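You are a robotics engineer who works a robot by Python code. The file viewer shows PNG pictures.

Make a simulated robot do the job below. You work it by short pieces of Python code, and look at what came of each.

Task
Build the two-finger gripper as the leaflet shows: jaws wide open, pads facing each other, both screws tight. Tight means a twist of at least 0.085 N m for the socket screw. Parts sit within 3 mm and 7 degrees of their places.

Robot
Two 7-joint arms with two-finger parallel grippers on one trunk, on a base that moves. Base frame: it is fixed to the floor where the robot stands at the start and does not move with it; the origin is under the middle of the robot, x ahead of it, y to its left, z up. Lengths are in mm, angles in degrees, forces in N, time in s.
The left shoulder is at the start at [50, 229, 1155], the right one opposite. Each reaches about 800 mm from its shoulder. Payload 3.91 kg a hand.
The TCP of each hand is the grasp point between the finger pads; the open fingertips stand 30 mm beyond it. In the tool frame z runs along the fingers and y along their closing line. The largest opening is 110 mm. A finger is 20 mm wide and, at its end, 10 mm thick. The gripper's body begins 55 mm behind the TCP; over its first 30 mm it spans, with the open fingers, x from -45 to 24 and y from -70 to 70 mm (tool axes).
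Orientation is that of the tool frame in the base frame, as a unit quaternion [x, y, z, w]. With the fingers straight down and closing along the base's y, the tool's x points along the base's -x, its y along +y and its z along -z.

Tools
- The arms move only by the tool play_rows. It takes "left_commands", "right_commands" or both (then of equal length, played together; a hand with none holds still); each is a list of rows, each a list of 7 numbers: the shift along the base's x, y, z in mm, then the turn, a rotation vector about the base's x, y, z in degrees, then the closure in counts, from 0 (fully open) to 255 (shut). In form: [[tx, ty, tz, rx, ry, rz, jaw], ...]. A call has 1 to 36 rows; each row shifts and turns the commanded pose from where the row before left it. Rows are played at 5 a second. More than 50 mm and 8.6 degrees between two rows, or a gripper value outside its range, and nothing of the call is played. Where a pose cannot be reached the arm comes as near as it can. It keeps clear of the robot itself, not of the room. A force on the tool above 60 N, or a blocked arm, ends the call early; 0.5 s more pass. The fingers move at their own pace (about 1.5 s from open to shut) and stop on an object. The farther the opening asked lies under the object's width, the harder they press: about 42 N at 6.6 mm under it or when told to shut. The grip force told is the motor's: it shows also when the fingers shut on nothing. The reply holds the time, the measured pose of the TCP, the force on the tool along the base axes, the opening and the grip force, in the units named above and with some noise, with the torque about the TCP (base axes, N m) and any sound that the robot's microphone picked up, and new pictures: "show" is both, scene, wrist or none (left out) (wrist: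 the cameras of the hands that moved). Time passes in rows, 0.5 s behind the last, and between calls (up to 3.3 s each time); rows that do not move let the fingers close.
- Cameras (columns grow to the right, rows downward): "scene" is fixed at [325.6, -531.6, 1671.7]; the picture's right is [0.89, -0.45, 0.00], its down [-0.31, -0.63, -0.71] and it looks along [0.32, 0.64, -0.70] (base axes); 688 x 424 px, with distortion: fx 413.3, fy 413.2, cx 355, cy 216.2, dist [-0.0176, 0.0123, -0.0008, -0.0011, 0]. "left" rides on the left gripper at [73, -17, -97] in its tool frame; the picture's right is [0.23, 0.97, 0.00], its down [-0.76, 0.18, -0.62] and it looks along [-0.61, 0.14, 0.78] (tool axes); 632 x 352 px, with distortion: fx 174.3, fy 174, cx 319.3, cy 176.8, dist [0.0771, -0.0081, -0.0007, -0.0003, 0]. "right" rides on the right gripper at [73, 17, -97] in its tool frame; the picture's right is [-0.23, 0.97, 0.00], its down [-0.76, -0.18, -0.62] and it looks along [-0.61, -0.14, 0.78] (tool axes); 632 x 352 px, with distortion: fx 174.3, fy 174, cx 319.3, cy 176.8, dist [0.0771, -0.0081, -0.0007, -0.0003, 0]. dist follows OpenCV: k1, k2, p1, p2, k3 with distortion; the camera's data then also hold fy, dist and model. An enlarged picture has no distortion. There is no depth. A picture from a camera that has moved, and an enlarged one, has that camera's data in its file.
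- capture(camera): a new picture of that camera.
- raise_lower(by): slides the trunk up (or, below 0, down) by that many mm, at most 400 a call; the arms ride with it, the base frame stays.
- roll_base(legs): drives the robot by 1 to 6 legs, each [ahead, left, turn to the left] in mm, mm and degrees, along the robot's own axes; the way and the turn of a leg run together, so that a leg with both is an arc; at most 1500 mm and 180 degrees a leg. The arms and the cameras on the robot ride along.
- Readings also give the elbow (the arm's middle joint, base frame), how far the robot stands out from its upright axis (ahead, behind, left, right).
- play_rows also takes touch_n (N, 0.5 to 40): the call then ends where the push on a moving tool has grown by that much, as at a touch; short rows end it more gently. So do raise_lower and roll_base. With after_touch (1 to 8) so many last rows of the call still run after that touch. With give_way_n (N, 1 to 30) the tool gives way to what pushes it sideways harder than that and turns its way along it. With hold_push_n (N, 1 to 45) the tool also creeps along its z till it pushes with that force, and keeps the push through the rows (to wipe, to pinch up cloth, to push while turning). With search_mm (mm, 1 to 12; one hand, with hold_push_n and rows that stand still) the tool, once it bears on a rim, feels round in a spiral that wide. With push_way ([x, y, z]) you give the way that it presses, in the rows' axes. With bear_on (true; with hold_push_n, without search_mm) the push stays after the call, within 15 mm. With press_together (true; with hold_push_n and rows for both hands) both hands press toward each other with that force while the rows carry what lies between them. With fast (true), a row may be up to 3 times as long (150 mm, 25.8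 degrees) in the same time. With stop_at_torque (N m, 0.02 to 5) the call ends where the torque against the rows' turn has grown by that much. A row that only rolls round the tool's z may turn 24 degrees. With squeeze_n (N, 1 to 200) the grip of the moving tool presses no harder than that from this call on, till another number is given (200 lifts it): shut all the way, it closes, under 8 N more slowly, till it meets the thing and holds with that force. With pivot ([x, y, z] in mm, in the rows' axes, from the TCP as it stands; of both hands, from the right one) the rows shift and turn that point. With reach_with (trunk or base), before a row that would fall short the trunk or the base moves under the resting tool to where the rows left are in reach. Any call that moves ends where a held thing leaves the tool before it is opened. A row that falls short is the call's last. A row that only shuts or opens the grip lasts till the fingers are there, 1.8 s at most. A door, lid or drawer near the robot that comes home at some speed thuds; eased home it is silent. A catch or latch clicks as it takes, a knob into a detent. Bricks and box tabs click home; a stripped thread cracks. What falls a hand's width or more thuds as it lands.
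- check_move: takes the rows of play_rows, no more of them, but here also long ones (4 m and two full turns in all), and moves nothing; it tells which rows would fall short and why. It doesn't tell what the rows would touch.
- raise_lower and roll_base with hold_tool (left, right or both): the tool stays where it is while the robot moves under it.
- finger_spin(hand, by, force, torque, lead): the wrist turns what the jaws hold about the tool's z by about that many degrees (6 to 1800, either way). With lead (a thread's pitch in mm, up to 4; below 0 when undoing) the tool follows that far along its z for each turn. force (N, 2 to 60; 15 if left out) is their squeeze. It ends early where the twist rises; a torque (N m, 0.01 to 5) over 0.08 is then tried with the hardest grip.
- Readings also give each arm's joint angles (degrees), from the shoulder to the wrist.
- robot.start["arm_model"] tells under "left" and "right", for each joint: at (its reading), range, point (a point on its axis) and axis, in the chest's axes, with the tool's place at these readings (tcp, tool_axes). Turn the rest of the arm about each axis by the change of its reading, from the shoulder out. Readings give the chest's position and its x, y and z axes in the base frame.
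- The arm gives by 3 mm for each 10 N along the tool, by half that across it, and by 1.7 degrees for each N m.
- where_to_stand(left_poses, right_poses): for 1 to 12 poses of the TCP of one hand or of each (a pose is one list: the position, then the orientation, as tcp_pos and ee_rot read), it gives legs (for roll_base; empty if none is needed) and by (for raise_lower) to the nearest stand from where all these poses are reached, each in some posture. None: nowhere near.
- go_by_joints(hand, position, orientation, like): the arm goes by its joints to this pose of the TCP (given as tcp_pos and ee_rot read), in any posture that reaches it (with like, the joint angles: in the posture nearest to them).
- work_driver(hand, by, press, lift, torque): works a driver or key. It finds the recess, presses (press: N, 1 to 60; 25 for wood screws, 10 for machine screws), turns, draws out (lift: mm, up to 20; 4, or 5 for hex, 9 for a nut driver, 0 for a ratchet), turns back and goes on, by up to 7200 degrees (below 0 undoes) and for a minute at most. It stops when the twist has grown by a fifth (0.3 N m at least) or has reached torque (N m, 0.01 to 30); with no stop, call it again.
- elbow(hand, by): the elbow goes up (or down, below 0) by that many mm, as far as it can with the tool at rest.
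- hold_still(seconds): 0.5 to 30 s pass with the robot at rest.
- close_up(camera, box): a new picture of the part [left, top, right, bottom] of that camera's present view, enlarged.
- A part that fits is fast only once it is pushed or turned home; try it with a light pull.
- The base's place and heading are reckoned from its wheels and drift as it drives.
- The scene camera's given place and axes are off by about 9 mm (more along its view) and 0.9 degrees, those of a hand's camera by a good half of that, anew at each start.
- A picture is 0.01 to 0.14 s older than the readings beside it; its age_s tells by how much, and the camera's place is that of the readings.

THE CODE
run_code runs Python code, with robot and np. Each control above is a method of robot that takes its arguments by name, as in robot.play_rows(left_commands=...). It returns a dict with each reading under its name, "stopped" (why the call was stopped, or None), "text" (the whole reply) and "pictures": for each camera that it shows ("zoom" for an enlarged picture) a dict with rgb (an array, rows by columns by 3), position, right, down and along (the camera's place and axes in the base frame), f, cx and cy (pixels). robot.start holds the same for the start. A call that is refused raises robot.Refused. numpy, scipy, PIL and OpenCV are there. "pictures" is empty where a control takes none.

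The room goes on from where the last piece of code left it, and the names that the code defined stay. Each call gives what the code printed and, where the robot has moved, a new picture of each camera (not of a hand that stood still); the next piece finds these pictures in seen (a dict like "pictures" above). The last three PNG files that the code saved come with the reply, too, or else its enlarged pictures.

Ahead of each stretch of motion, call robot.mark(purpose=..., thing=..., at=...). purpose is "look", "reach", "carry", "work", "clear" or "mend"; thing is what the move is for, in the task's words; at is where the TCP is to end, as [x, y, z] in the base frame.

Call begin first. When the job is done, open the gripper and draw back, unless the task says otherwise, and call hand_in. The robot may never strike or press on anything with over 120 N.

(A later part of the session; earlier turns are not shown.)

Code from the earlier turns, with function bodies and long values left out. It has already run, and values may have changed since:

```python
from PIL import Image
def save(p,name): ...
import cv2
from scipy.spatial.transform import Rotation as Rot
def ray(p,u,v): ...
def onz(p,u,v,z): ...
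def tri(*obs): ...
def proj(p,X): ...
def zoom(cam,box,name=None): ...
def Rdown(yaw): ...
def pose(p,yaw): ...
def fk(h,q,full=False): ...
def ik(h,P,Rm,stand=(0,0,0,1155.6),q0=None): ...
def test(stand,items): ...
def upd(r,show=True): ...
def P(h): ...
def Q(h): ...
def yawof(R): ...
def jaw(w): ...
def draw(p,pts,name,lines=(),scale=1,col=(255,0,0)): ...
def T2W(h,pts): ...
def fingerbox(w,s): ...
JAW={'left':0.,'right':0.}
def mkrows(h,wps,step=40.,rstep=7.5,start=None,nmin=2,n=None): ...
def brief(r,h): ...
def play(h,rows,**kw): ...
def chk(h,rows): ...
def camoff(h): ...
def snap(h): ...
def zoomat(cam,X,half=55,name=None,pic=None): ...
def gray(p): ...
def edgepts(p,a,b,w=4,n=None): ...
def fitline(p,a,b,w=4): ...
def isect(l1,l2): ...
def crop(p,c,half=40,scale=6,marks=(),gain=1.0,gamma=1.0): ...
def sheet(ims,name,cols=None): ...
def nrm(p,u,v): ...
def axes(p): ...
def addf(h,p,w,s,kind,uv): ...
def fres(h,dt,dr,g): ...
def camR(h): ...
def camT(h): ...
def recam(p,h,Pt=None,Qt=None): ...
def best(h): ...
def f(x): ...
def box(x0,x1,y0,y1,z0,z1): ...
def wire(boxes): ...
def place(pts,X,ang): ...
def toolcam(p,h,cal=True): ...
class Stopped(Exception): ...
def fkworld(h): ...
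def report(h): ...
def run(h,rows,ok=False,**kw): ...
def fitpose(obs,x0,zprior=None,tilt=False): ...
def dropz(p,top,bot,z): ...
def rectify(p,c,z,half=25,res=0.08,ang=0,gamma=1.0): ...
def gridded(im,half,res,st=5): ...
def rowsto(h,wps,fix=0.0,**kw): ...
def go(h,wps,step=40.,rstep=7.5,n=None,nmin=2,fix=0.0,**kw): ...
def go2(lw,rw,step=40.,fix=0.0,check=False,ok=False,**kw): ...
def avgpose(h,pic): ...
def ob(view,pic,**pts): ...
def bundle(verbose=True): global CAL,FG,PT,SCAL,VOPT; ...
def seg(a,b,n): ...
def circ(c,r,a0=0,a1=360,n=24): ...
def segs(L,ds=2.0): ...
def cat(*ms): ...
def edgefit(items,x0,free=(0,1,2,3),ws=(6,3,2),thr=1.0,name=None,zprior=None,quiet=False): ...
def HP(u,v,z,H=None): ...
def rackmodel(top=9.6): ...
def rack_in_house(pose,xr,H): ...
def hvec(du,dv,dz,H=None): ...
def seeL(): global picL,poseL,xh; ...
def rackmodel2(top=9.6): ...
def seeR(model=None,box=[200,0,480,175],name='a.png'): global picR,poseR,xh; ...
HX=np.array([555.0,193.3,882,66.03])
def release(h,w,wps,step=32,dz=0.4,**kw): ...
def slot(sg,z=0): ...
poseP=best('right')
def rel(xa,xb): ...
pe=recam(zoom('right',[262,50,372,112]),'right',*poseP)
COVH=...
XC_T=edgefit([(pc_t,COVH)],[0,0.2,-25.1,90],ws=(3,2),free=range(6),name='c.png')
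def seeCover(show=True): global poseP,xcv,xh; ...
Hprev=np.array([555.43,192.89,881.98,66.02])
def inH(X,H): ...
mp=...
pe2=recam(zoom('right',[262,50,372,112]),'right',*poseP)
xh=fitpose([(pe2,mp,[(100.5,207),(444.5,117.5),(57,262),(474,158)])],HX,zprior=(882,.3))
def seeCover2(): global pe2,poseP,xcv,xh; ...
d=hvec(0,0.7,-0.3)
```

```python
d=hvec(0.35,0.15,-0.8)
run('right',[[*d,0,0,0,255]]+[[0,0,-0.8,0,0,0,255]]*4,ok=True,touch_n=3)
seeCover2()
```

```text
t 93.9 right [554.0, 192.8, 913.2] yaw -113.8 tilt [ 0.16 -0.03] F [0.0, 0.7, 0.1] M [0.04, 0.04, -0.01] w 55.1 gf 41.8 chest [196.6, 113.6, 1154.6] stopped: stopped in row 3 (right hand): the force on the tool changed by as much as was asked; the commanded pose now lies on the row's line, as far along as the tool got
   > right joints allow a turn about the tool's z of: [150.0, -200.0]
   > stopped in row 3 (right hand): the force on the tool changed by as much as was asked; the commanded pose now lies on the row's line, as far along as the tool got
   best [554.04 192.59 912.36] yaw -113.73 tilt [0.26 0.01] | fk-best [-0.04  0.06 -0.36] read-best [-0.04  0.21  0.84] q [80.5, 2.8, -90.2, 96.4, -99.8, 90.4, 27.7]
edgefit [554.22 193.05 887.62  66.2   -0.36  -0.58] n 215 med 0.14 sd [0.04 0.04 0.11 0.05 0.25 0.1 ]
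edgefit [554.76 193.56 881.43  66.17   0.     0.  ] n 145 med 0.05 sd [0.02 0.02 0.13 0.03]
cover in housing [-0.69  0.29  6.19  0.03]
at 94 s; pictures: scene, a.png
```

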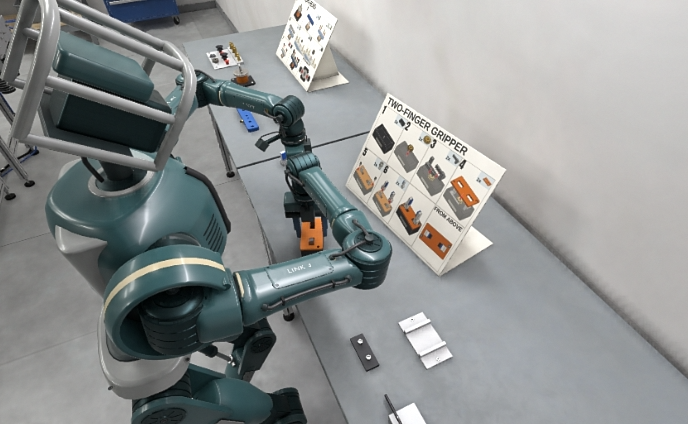

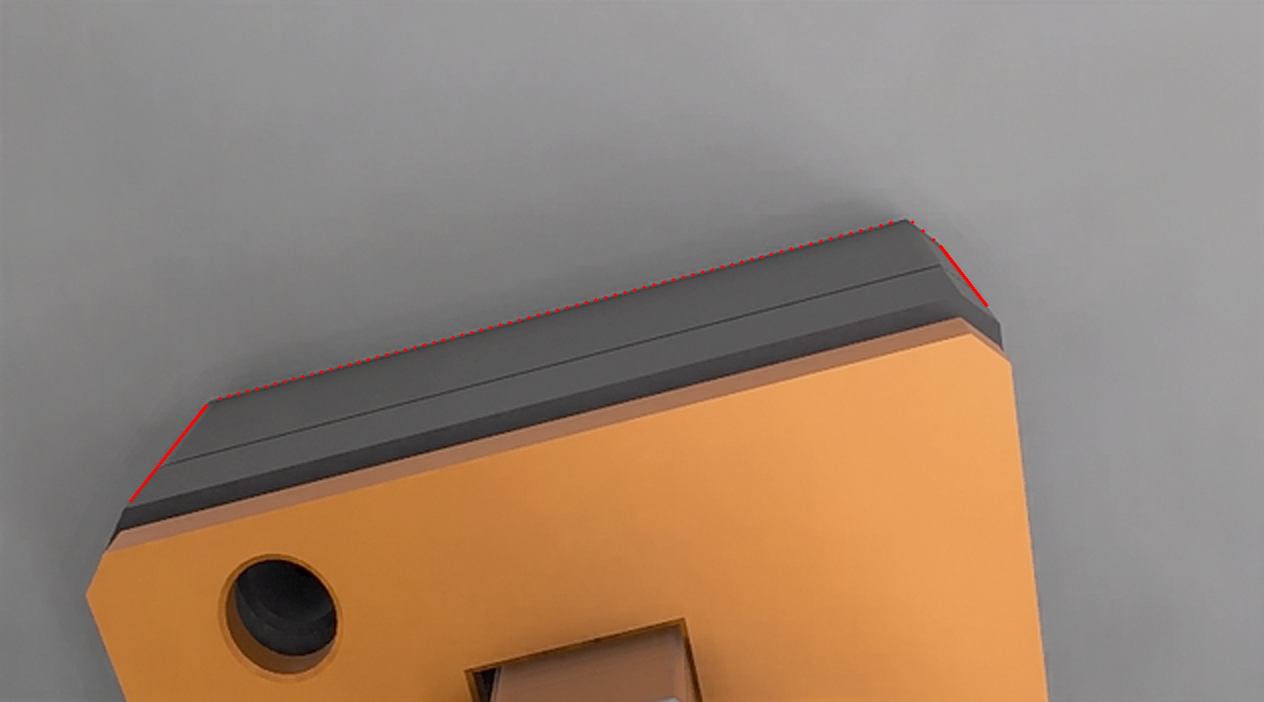

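```python
d=hvec(0.45,-0.05,0.5)
run('right',[[*d,0,0,0,255]],ok=True)
seeCover2()
```

```text
t 94.4 right [556.2, 193.2, 912.8] yaw -113.8 tilt [ 0.22 -0.13] F [0.4, -1.2, -0.7] M [0.0, -0.04, 0.03] w 55.1 gf 41.6 chest [196.7, 113.5, 1154.6] stopped: None
   > right joints allow a turn about the tool's z of: [150.0, -200.0]
   best [555.46 193.05 912.43] yaw -113.79 tilt [ 0.28 -0.13] | fk-best [-0.32  0.22 -0.05] read-best [0.74 0.15 0.37] q [80.6, 2.6, -90.2, 96.0, -99.7, 90.5, 27.6]
edgefit [555.64 193.37 887.62  66.17  -0.31  -0.46] n 222 med 0.18 sd [0.04 0.04 0.11 0.05 0.25 0.1 ]
edgefit [555.43 192.98 880.9   66.11   0.     0.  ] n 146 med 0.04 sd [0.02 0.02 0.15 0.03]
cover in housing [ 0.44 -0.03  6.72  0.06]
at 94 s; pictures: scene, a.png
```

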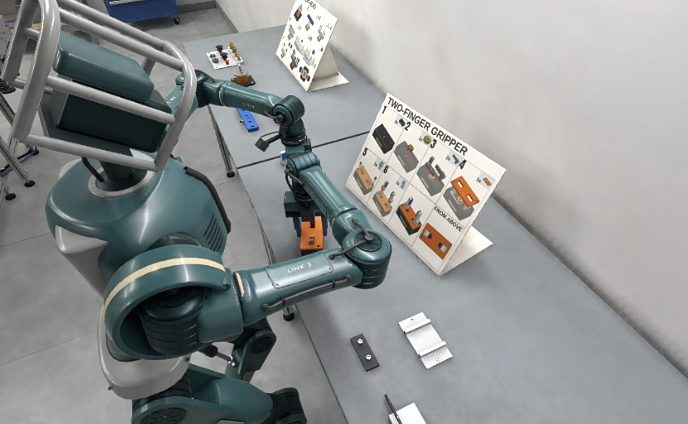

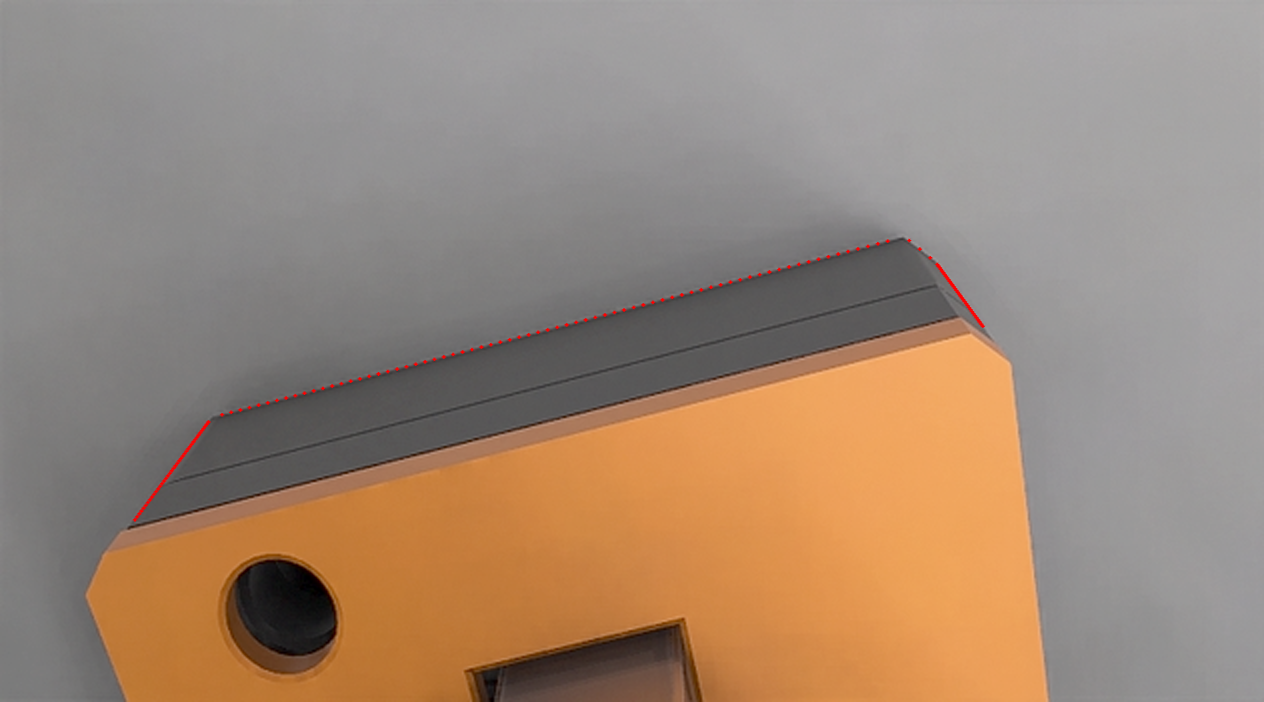

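```python
HX=np.array([555.1,193.3,881.6,66.13])
robot.mark(purpose='clear',thing='cover',at=HP(0,0,921).tolist())
run('right',[[0,0,0,0,0,0,jaw(64)]])
R_c=zoom('right',[240,50,400,210],'a.png');poseRc=best('right')
robot.mark(purpose='reach',thing='rack posts',at=HP(0,0,921).tolist())
pb,Qb=best('right')
a=rowsto('left',[([597,455,965],-30,30)],n=11)
b=[[0,0,4,0,0,0,jaw(85)],[0,0,4.5,0,0,0,jaw(99)],[0,0,0,0,0,0,jaw(99)]]+[[0,0,0,0,0,t,jaw(99)] for t in (5,10,14,16,16,14,10,4.9)]
print(len(a),len(b),robot.check_move(left_commands=a,right_commands=b)['text'])
r=upd(robot.play_rows(left_commands=a,right_commands=b),False);JAW['left']=a[-1][6];JAW['right']=b[-1][6]
for h in ('left','right'): brief(r,h);report(h)
poseS=best('right');S_c=zoom('right',[230,90,420,200],'b.png')
```

```text
t 95.0 right [556.2, 193.3, 913.0] yaw -113.8 tilt [0.25 0.03] F [0.1, -0.2, 0.5] M [0.04, 0.0, 0.02] w 64.1 gf 0.1 chest [196.6, 113.5, 1154.6] stopped: None
   > right joints allow a turn about the tool's z of: [150.0, -200.0]
   best [555.46 193.1  912.5 ] yaw -113.79 tilt [ 0.3  -0.09] | fk-best [-0.32  0.17 -0.12] read-best [0.74 0.2  0.5 ] q [80.6, 2.6, -90.2, 96.0, -99.7, 90.5, 27.6]
11 11 every row is in reach
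t 97.7 left [597.9, 456.0, 967.0] yaw -29.8 tilt [0.5 0.1] F [-0.8, -0.5, -1.0] M [0.01, 0.0, -0.03] w 30.2 gf 0.1 chest [196.6, 113.5, 1154.6] stopped: None
   > left joints allow a turn about the tool's z of: [0.0, -340.0]
   > right joints allow a turn about the tool's z of: [240.0, -110.0]
   best [596.98 456.11 966.03] yaw -29.67 tilt [0.36 0.12] | fk-best [-0.5   0.09 -0.71] read-best [ 0.92 -0.11  0.97] q [83.4, 72.7, -82.2, 113.4, -91.5, 92.0, -169.5]
t 97.7 right [554.7, 193.0, 921.8] yaw -23.7 tilt [0.25 0.07] F [0.1, -1.0, -0.3] M [-0.01, 0.01, 0.02] w 99.3 gf 0.1 chest [196.6, 113.5, 1154.6] stopped: None
   > left joints allow a turn about the tool's z of: [0.0, -340.0]
   > right joints allow a turn about the tool's z of: [240.0, -110.0]
   best [554.69 193.1  920.96] yaw -23.62 tilt [0.2  0.01] | fk-best [-0.28  0.17 -0.13] read-best [ 0.01 -0.1   0.84] q [84.7, 2.6, -92.7, 96.4, -95.8, 87.7, -61.9]
at 98 s; pictures: scene, right, left, a.png, b.png
```

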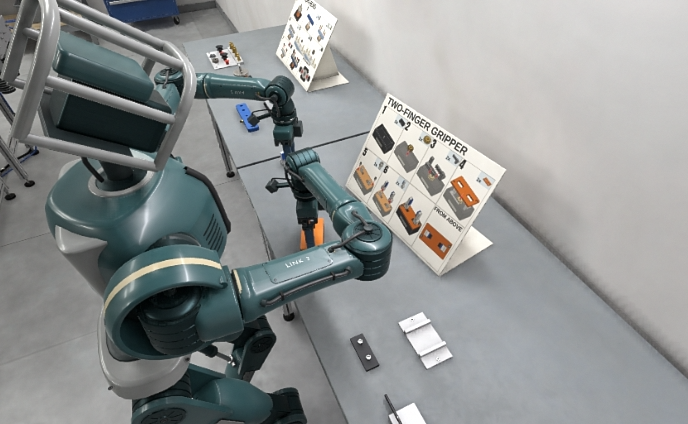

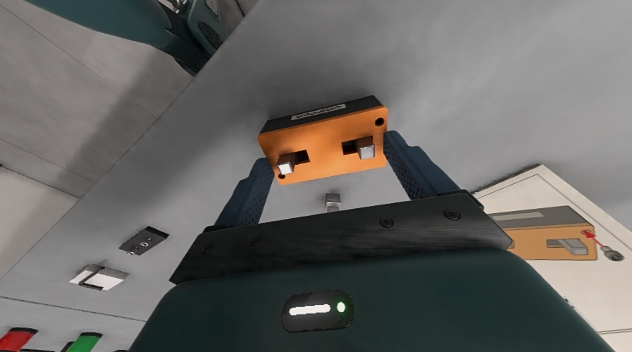

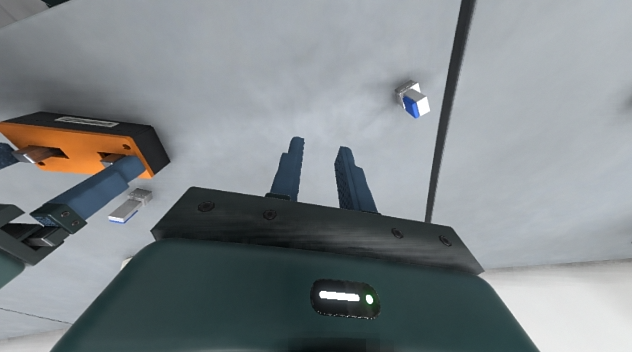

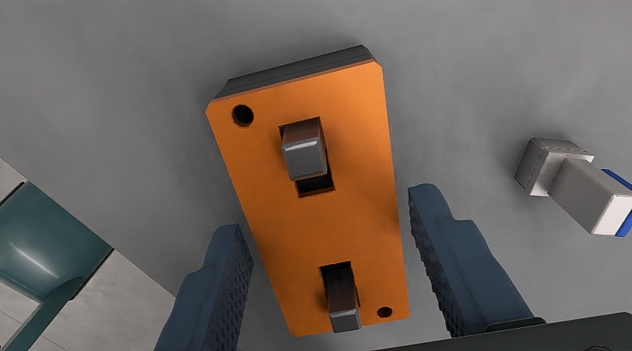

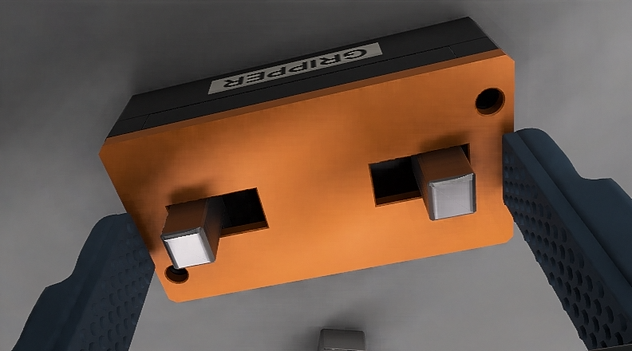

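```python
robot.mark(purpose='work',thing='rack posts',at=HP(0,0,921).tolist())
run('right',[[0,0,0,0,0,0,jaw(w)] for w in (86,79,72,65,58.5)],squeeze_n=10)
poseS=best('right');S_c=zoom('right',[240,85,410,195],'a.png')
sc=recam(S_c,'right',*poseS)
COVS=cat(segs([([-50,27.9,0],[50,27.9,0]),([-15,-27.9,0],[15,-27.9,0]),([-54,0,0],[-54,24,0]),([54,0,0],[54,24,0])],1.5),circ([48,17,0],3.7))
xcv=edgefit([(sc,COVS)],[*HX[:2],886.5,HX[3]],ws=(6,3,2))
sheet([gridded(rectify(sc,xcv,xcv[2],(60,48),.09,ang=xcv[3],gamma=.7),(60,48),.09)],'b.png')
```

```text
t 100.4 right [554.9, 193.4, 922.1] yaw -24.0 tilt [ 0.22 -0.05] F [-0.1, 0.9, 0.2] M [0.01, 0.0, 0.01] w 60.5 gf 0.3 chest [196.6, 113.5, 1154.6] stopped: None
   > right joints allow a turn about the tool's z of: [240.0, -110.0]
   best [555.14 193.04 921.56] yaw -24.05 tilt [ 0.24 -0.02] | fk-best [-0.09  0.23 -0.22] read-best [-0.24  0.36  0.54] q [84.7, 2.6, -92.6, 96.3, -95.8, 87.8, -61.6]
edgefit [555.41 193.11 886.23  66.22   0.     0.  ] n 142 med 0.12 sd [0.03 0.03 0.06 0.03]
at 100 s; pictures: scene, right, a.png, b.png
```

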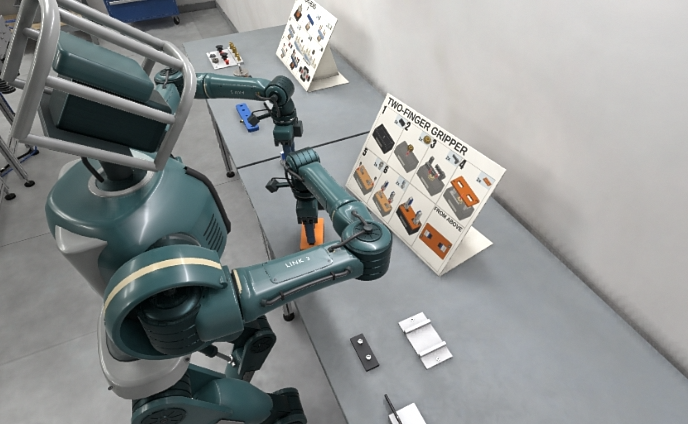

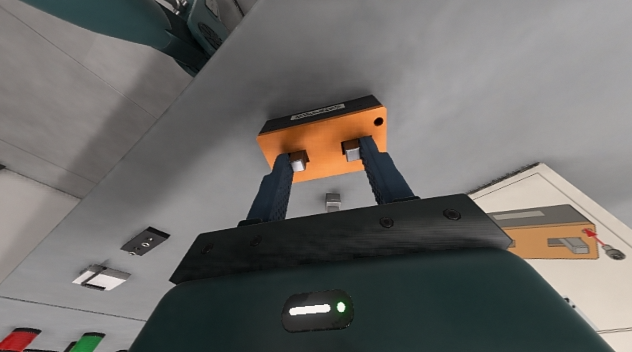

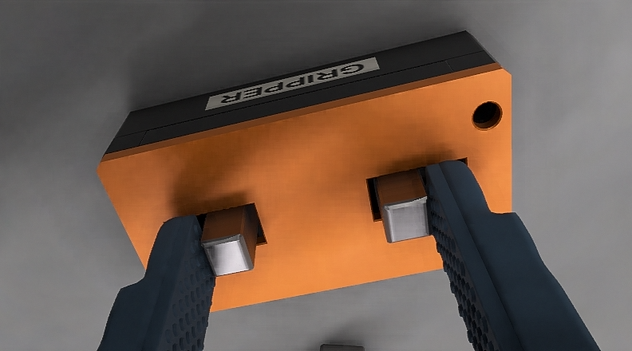

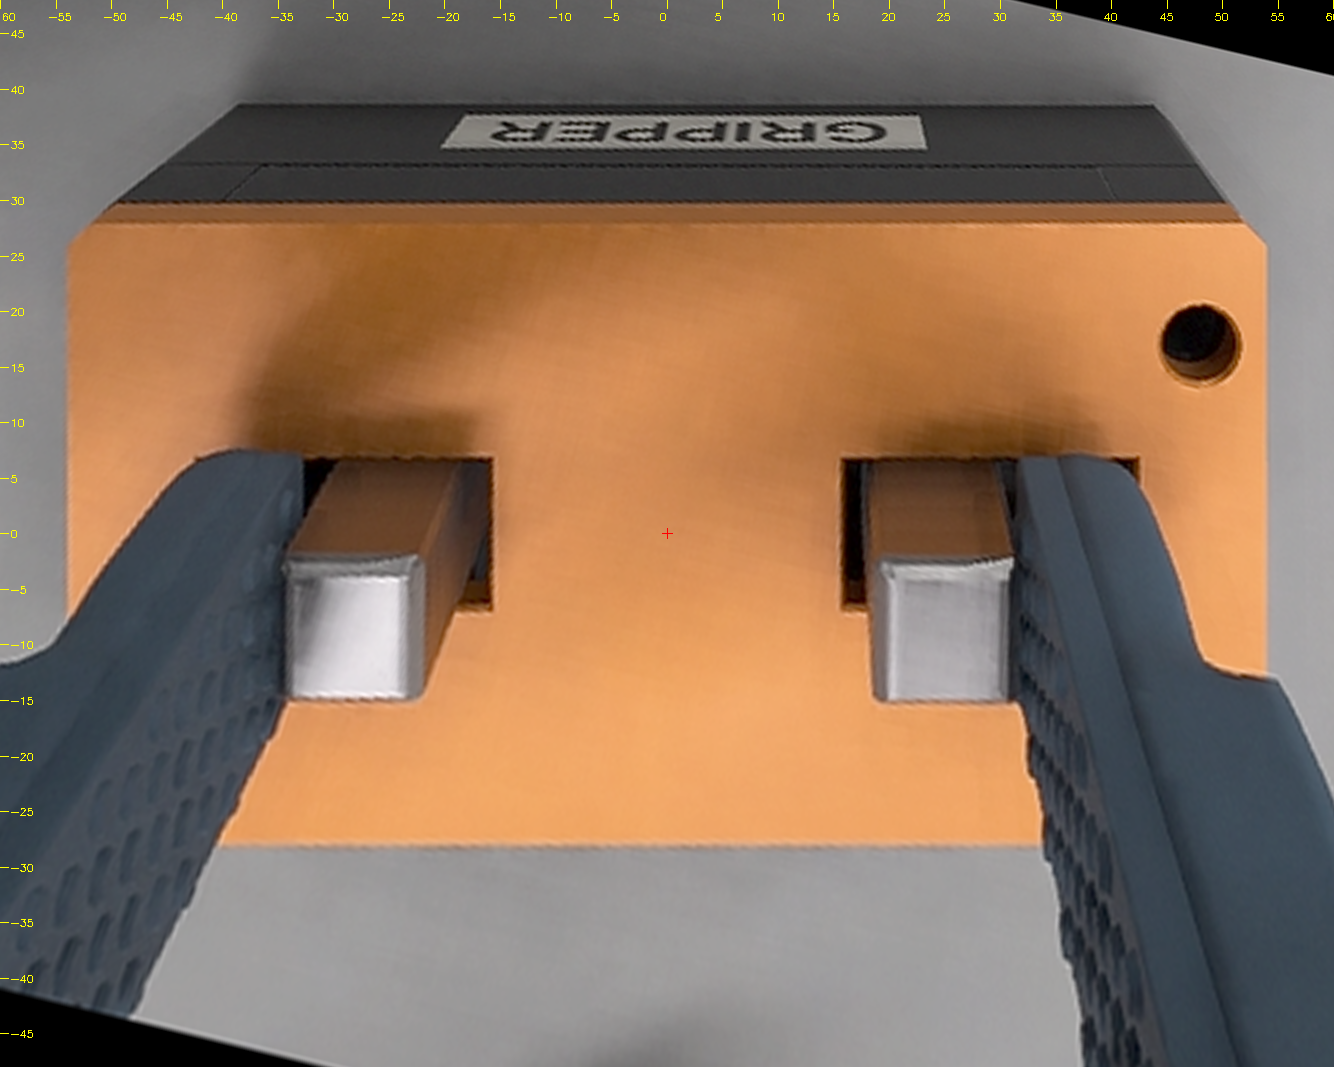

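```python
CV=xcv[:4].copy()
run('right',[[0,0,0,0,0,0,jaw(57.5)]],squeeze_n=200)
robot.mark(purpose='reach',thing='first screw',at=[534.1,-127.9,889.5])
release('right',66,[([555,192,942],None,66),([548,100,950],-12,45),([534.1,-127.9,912],15,22)],step=36)
poseT=best('right');T_s=zoomat('right',[534,-128,862],52,'a.png');T_l=zoomat('left',HP(0,0,885),90,'b.png')
ts=recam(T_s,'right',*poseT)
sheet([gridded(rectify(ts,[534.1,-127.9],864.5,12,.04),12,.04,2)],'c.png')
```

```text
t 100.8 right [554.9, 193.5, 922.2] yaw -24.0 tilt [ 0.22 -0.05] F [0.6, -0.5, -0.4] M [-0.03, -0.01, -0.01] w 57.6 gf 0.3 chest [196.6, 113.5, 1154.6] stopped: None
   > right joints allow a turn about the tool's z of: [240.0, -110.0]
   best [555.14 193.06 921.58] yaw -24.05 tilt [ 0.24 -0.02] | fk-best [-0.09  0.21 -0.24] read-best [-0.24  0.44  0.62] q [84.7, 2.6, -92.6, 96.3, -95.8, 87.8, -61.6]
14 every row is in reach
t 104.3 right [534.7, -125.1, 911.1] yaw 15.2 tilt [-0.03  0.23] F [-0.5, 0.2, -1.0] M [0.03, 0.0, 0.03] w 22.6 gf 0.1 chest [196.7, 113.6, 1154.6] stopped: None
   > right joints allow a turn about the tool's z of: [300.0, -40.0]
   best [ 534.25 -125.89  909.7 ] yaw 15.11 tilt [0.01 0.24] | fk-best [-0.3  -0.17 -0.38] read-best [0.45 0.79 1.4 ] q [82.1, 66.2, -93.4, 130.6, -99.3, 83.8, -129.7]
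at 104 s; pictures: scene, right, a.png, b.png, c.png
```

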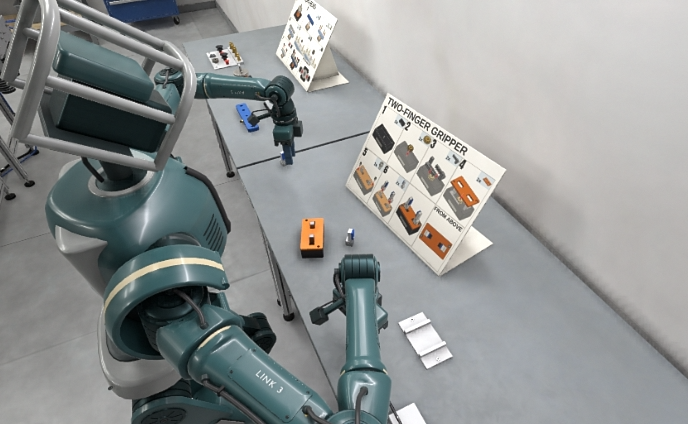

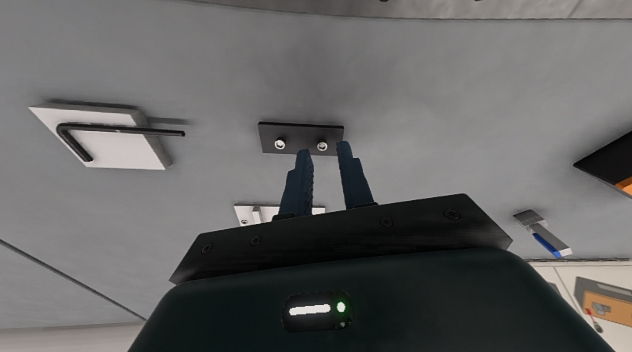

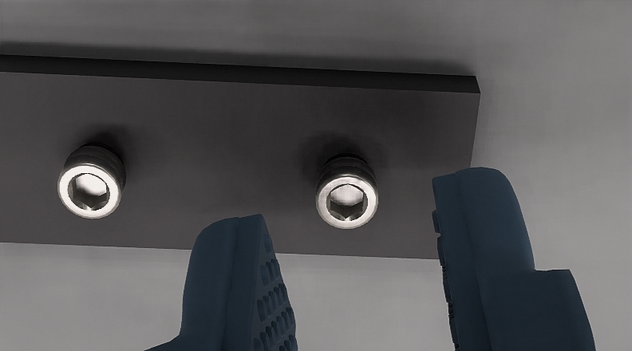

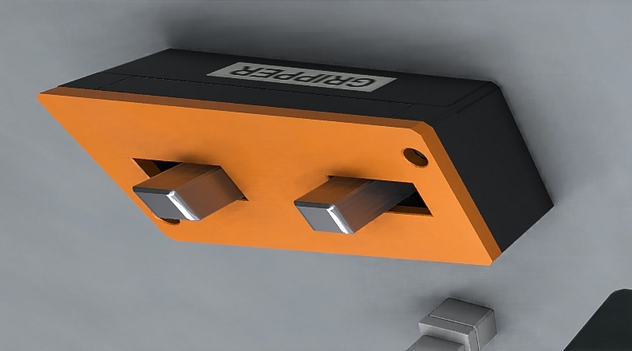

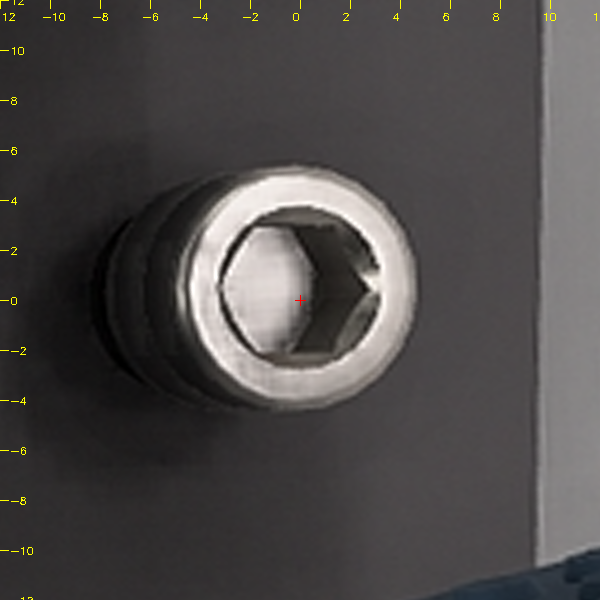

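```python
SHEAD=cat(circ([0,0,0],3.25,n=36))
S2M=cat(circ([0,0,0],3.25,n=36),circ([-40,0,0],3.25,n=36))
xs=edgefit([(ts,S2M)],[534.1,-127.4,864.5,89.2],ws=(3,2),name='a.png')
go('right',[([xs[0],xs[1]-.3,900],15,20),([xs[0],xs[1]-.3,xs[2]+25.6],15,18)],step=9,touch_n=5)
poseT=best('right');ts=recam(zoomat('right',[534,-138,862],55),'right',*poseT)
xs=edgefit([(ts,S2M)],xs[:4],ws=(6,3,2),name='b.png');print('head top in tool',poseT[1].inv().apply(xs[:3]-poseT[0]))
```

```text
edgefit [ 534.05 -127.39  864.52   89.26    0.      0.  ] n 65 med 0.08 sd [0.06 0.02 0.1  0.05]
t 105.8 right [533.5, -128.3, 891.7] yaw 15.2 tilt [-0.03  0.23] F [0.2, -0.3, 0.7] M [0.01, 0.03, 0.02] w 18.3 gf 0.2 chest [196.6, 113.5, 1154.6] stopped: None
   > right joints allow a turn about the tool's z of: [300.0, -40.0]
   best [ 533.39 -128.9   891.25] yaw 15.16 tilt [-0.02  0.23] | fk-best [-0.13 -0.06 -0.43] read-best [0.11 0.6  0.45] q [79.7, 66.3, -94.7, 129.8, -102.2, 81.7, -130.2]
edgefit [ 533.74 -127.54  864.61   89.17    0.      0.  ] n 70 med 0.11 sd [0.06 0.02 0.09 0.06]
head top in tool [-0.68  1.12 26.64]
at 106 s; pictures: scene, right, a.png, b.png
```

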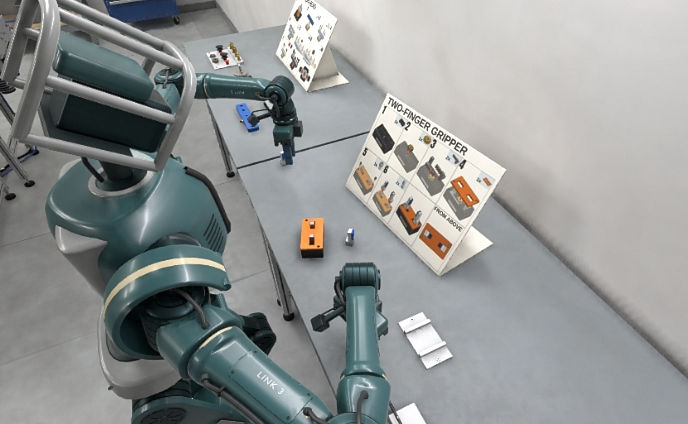

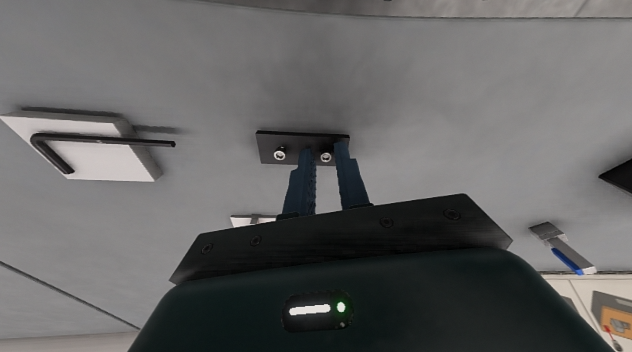

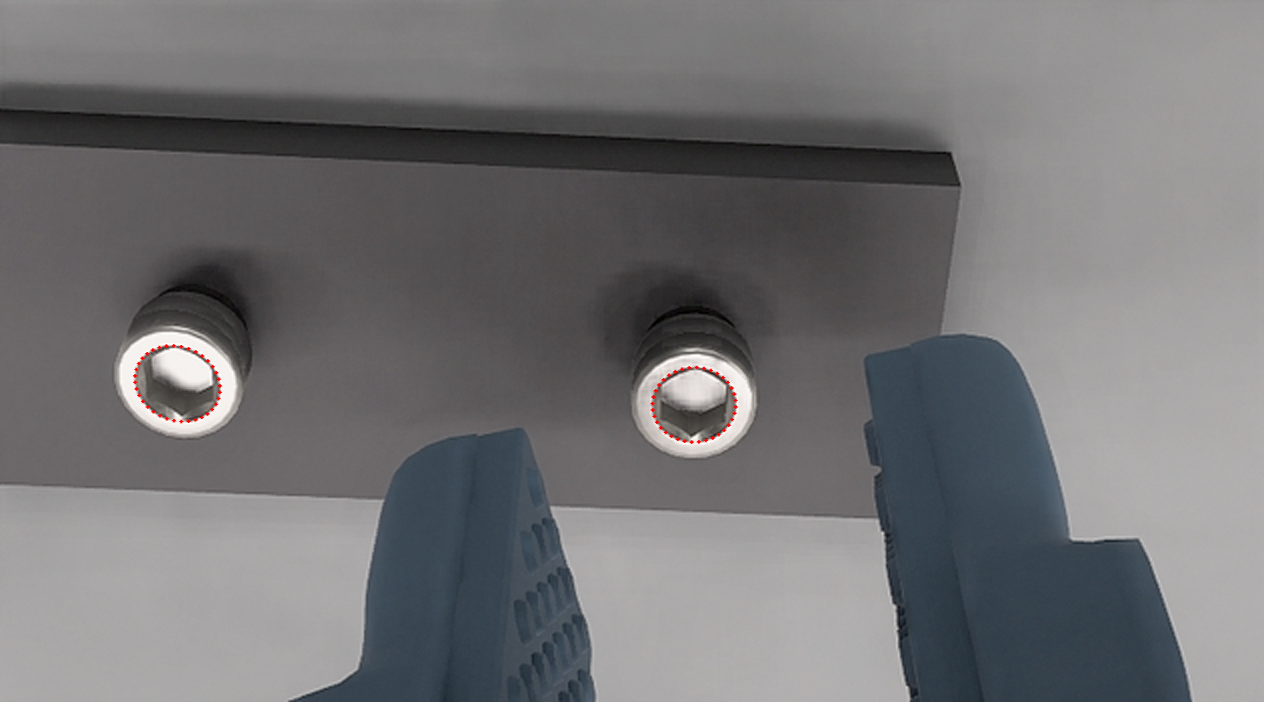

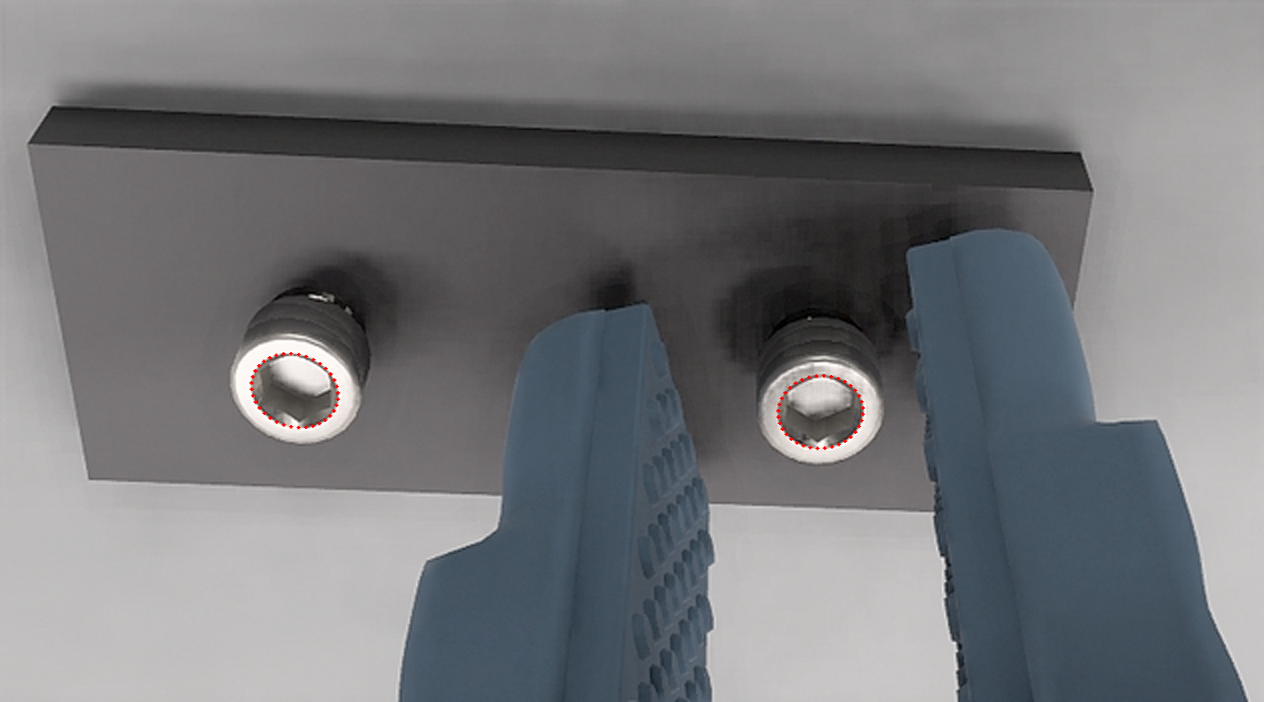

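```python
run('right',[[0.1,0.7,-1.5,0,0,0,jaw(14)]])
poseT=best('right');ts=recam(zoomat('right',[534,-138,862],55),'right',*poseT)
xs=edgefit([(ts,S2M)],xs[:4],ws=(6,3,2),name='b.png');print('head top in tool',poseT[1].inv().apply(xs[:3]-poseT[0]))
```

```text
t 106.5 right [534.6, -128.5, 890.8] yaw 15.2 tilt [-0.03  0.23] F [-0.1, 0.1, 0.4] M [0.01, 0.0, -0.02] w 14.0 gf 0.1 chest [196.6, 113.5, 1154.6] stopped: None
   > right joints allow a turn about the tool's z of: [300.0, -40.0]
   best [ 534.32 -128.27  890.09] yaw 15.12 tilt [0.   0.21] | fk-best [-0.22  0.2  -0.44] read-best [ 0.28 -0.23  0.71] q [79.6, 66.0, -94.8, 129.6, -102.4, 81.6, -130.0]
edgefit [ 534.31 -127.87  864.49   89.15    0.      0.  ] n 68 med 0.10 sd [0.06 0.02 0.09 0.06]
head top in tool [-0.07  0.3  25.6 ]
at 107 s; pictures: scene, right, b.png
```

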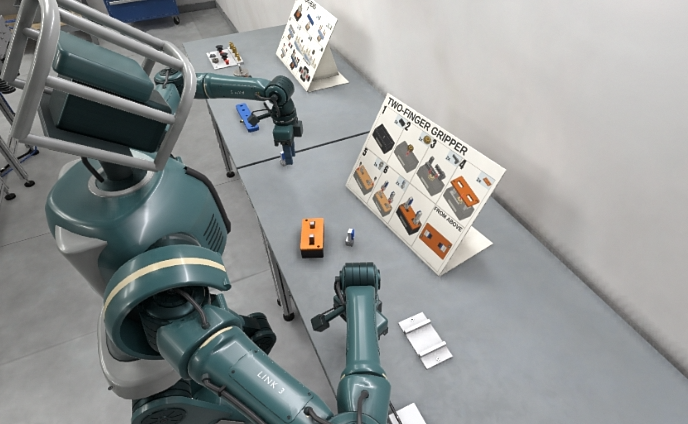

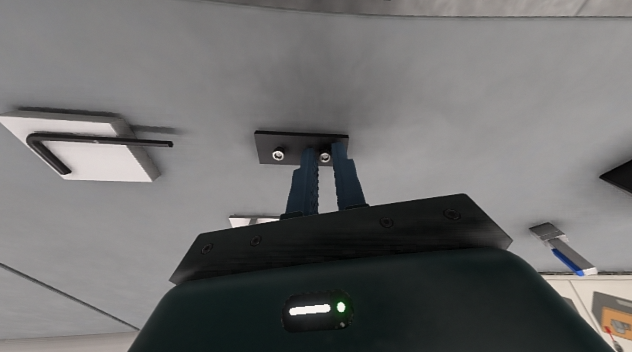

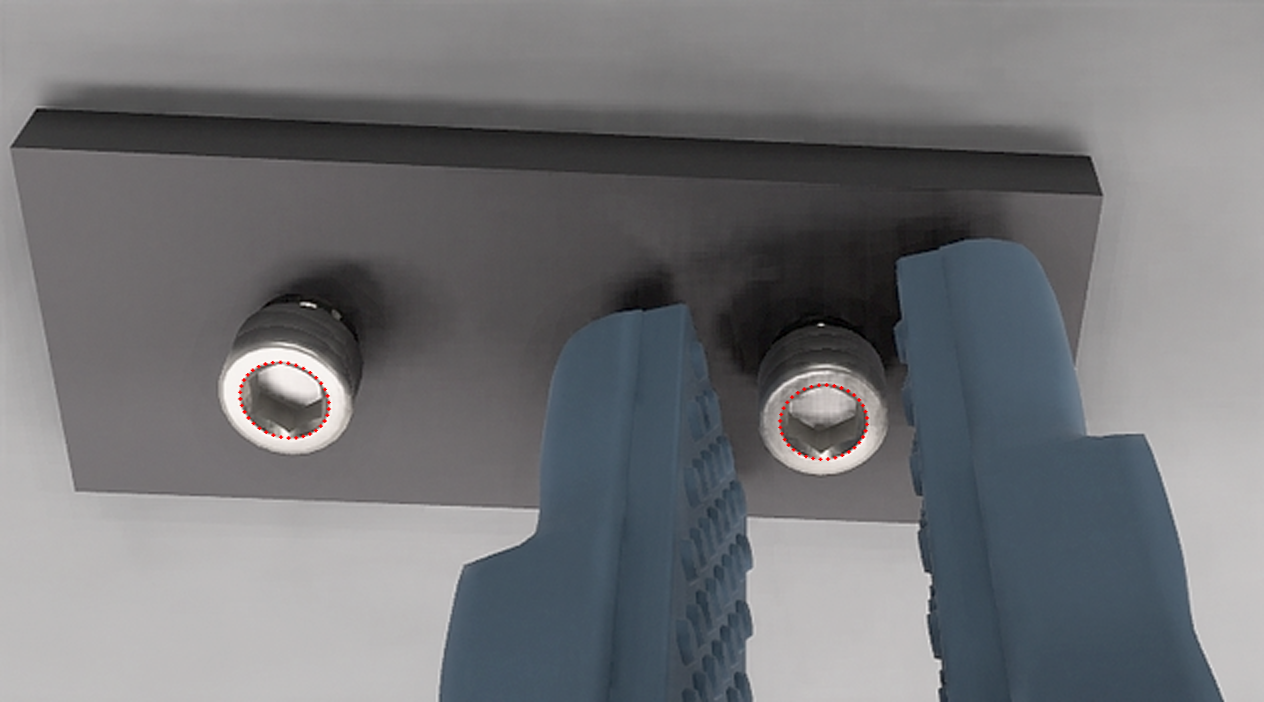

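```python
run('right',[[0,0,0,0,0,0,255]]*2)
robot.mark(purpose='carry',thing='first screw',at=HP(48,17,921,CV).tolist())
pb,Qb=best('right')
rows=[[0,0,3,0,0,0,255],[0,0,7,0,0,0,255]]+mkrows('right',[([536,-118,925],16,0),([548,60,955],35,0),(HP(42,17,953,CV),53,0),(HP(48,17,933,CV),55,0)],start=(pb+[0,0,10],Rdown(yawof(Qb))),step=32);chk('right',rows)
run('right',rows)
poseU=best('right');U_s=zoomat('right',T2W('right',[0,0,36]),52,'a.png');U_c=zoom('right',[230,40,420,190],'b.png');U_l=zoomat('left',HP(48,17,893,CV),52,'c.png')
```

```text
t 107.3 right [534.6, -128.5, 890.8] yaw 15.2 tilt [-0.03  0.23] F [-0.2, 0.0, 0.8] M [-0.02, 0.01, -0.01] w 8.7 gf 42.2 chest [196.6, 113.5, 1154.6] stopped: None
   > right joints allow a turn about the tool's z of: [300.0, -40.0]
   best [ 534.32 -128.26  890.09] yaw 15.12 tilt [0.   0.21] | fk-best [-0.22  0.2  -0.44] read-best [ 0.28 -0.24  0.71] q [79.6, 66.0, -94.8, 129.6, -102.4, 81.6, -130.0]
17 rows: every row is in reach
t 111.1 right [559.1, 244.4, 933.7] yaw 54.9 tilt [-0.26  0.25] F [-1.0, 0.5, -0.7] M [0.0, -0.01, 0.01] w 8.7 gf 42.4 chest [197.4, 113.6, 1159.8] stopped: None
   > right joints allow a turn about the tool's z of: [320.0, -30.0]
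   best [558.45 244.39 934.08] yaw 54.96 tilt [-0.24  0.19] | fk-best [-0.41  0.12 -0.09] read-best [ 0.65  0.01 -0.38] q [85.7, -6.8, -92.2, 85.2, -93.9, 87.8, -142.4]
at 111 s; pictures: scene, right, a.png, b.png, c.png
```

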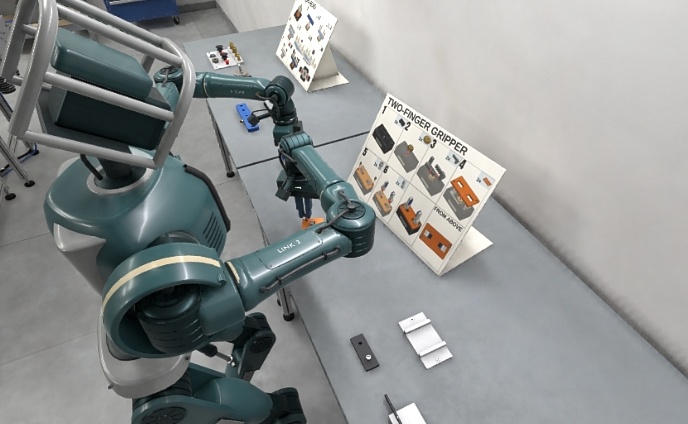

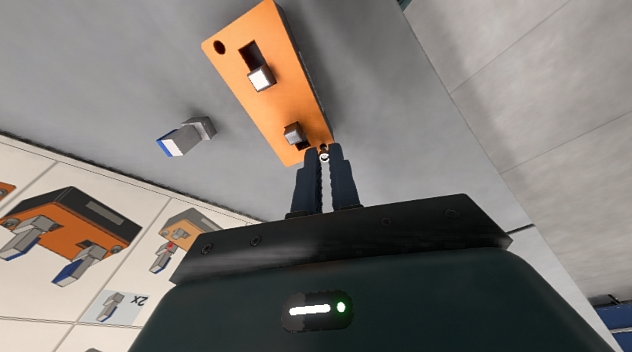

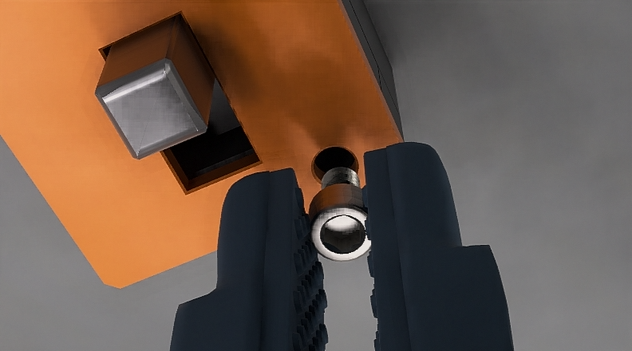

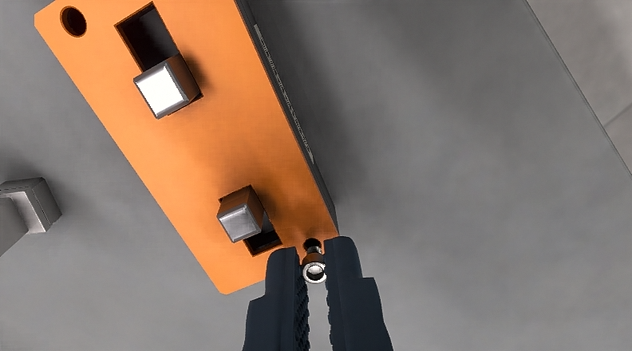

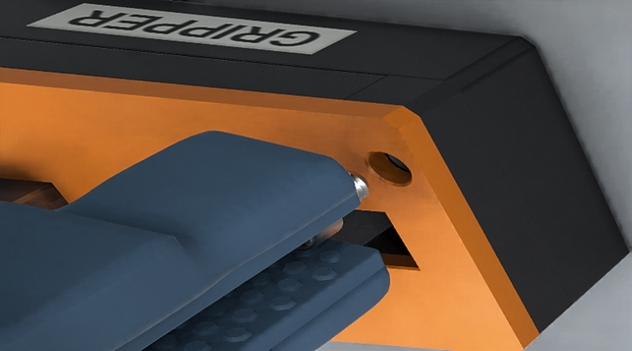

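```python
COV1=cat(segs([([-50,27.9,0],[45,27.9,0]),([-50,-27.9,0],[50,-27.9,0]),([-54,-24,0],[-54,24,0]),([54,-24,0],[54,-10,0]),([-42.6,-6,0],[-42.6,6,0]),([-41.5,6.9,0],[-31,6.9,0]),([-41.5,-6.9,0],[-31,-6.9,0]),([42.6,-6,0],[42.6,6,0])],1.5),circ([-48,-17,0],3.7))
def seeHole(hole,model,box,name='a.png'):
    global poseU,xcv,hpos
    poseU=best('right');pc=recam(zoom('right',box),'right',*poseU)
    xcv=edgefit([(pc,model)],xcv[:4],ws=(8,4,2),name=name)
    hpos=HP(*hole,xcv[2],xcv)
    tip=poseU[0]+poseU[1].apply(STIP);print('hole',hpos,'hole - tip',hpos-tip,'in tool',poseU[1].inv().apply(hpos-poseU[0]))
    return hpos-tip
us=recam(U_s,'right',[0,0,0],0)
x=edgefit([(us,SHEAD)],[0,0,-25.6,0],free=(0,1,2),ws=(5,3,2),zprior=(-25.6,.05))
STIP=np.array([-x[0],x[1],39.6]);print(STIP)
xcv=CV.copy();d=seeHole((48,17),COV1,[180,0,480,172])
def cyl(c,r,z0,z1,n=36):
    a=circ([c[0],c[1],z0],r,n=n)[0];b=circ([c[0],c[1],z1],r,n=n)[0];return np.vstack([a,b]),[(i,(i+1)%n) for i in range(n)]+[(n+i,n+(i+1)%n) for i in range(n)]
h_,hl=cyl(x,5,-25.6,-31.6);s_,sl=cyl(x,3,-31.6,-39.6)
draw(us,np.vstack([h_,s_]),'b.png',hl+[(i+72,j+72) for i,j in sl],2)
im=np.array(Image.open('b.png'))[260:560,560:820];Image.fromarray(cv2.resize(im,None,fx=2.5,fy=2.5,interpolation=cv2.INTER_CUBIC)).save('b.png')
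```

```text
edgefit [  0.08  -0.06 -25.6    0.     0.     0.  ] n 36 med 0.12 sd [0.03 0.02 0.03]
[-0.08 -0.06 39.6 ]
edgefit [555.53 194.22 887.52  66.39   0.     0.  ] n 222 med 0.12 sd [0.03 0.04 0.11 0.04]
hole [559.18 245.01 887.52] hole - tip [ 0.8   0.46 -6.96] in tool [-0.92 -0.49 46.55]
at 111 s; pictures: a.png, b.png
```

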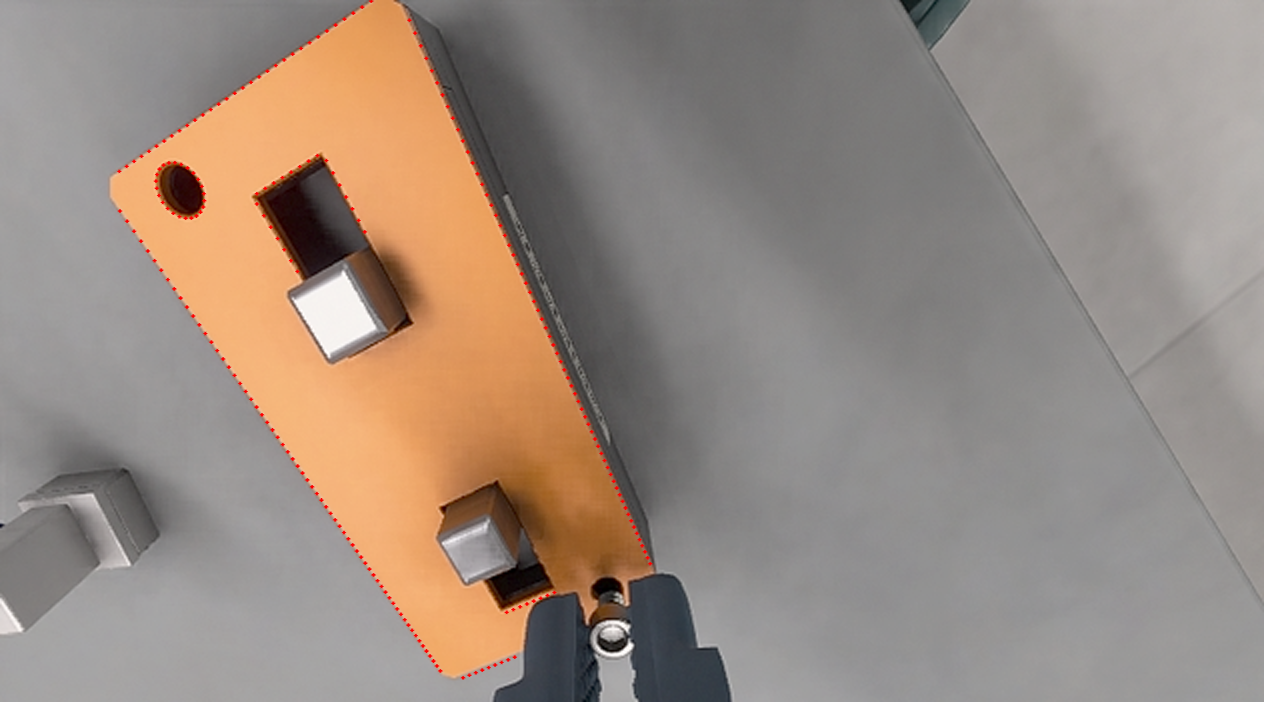

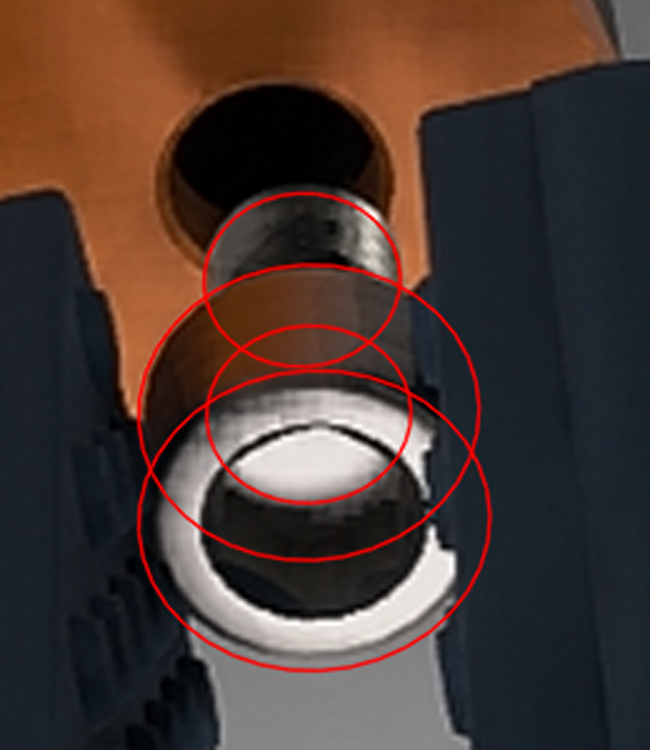

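```python
run('right',[[0.4,0.25,-3,0,0,0,255],[0.1,0.05,-2,0,0,0,255]])
d=seeHole((48,17),COV1,[180,0,480,172])
```

```text
t 111.7 right [559.1, 245.3, 929.0] yaw 54.8 tilt [-0.31  0.1 ] F [0.0, -0.4, -0.6] M [-0.01, -0.01, 0.03] w 8.7 gf 42.3 chest [197.4, 113.6, 1159.8] stopped: None
   > right joints allow a turn about the tool's z of: [320.0, -30.0]
   best [559.09 244.91 929.03] yaw 54.82 tilt [-0.3   0.13] | fk-best [-0.25 -0.02 -0.09] read-best [ 0.01  0.39 -0.03] q [85.2, -6.9, -92.6, 84.8, -94.3, 87.4, -142.5]
edgefit [555.38 194.22 887.49  66.34   0.     0.  ] n 217 med 0.12 sd [0.03 0.03 0.1  0.04]
hole [559.08 245.   887.49] hole - tip [ 0.09 -0.02 -1.94] in tool [-0.11 -0.16 41.53]
at 112 s; pictures: scene, right, a.png
```

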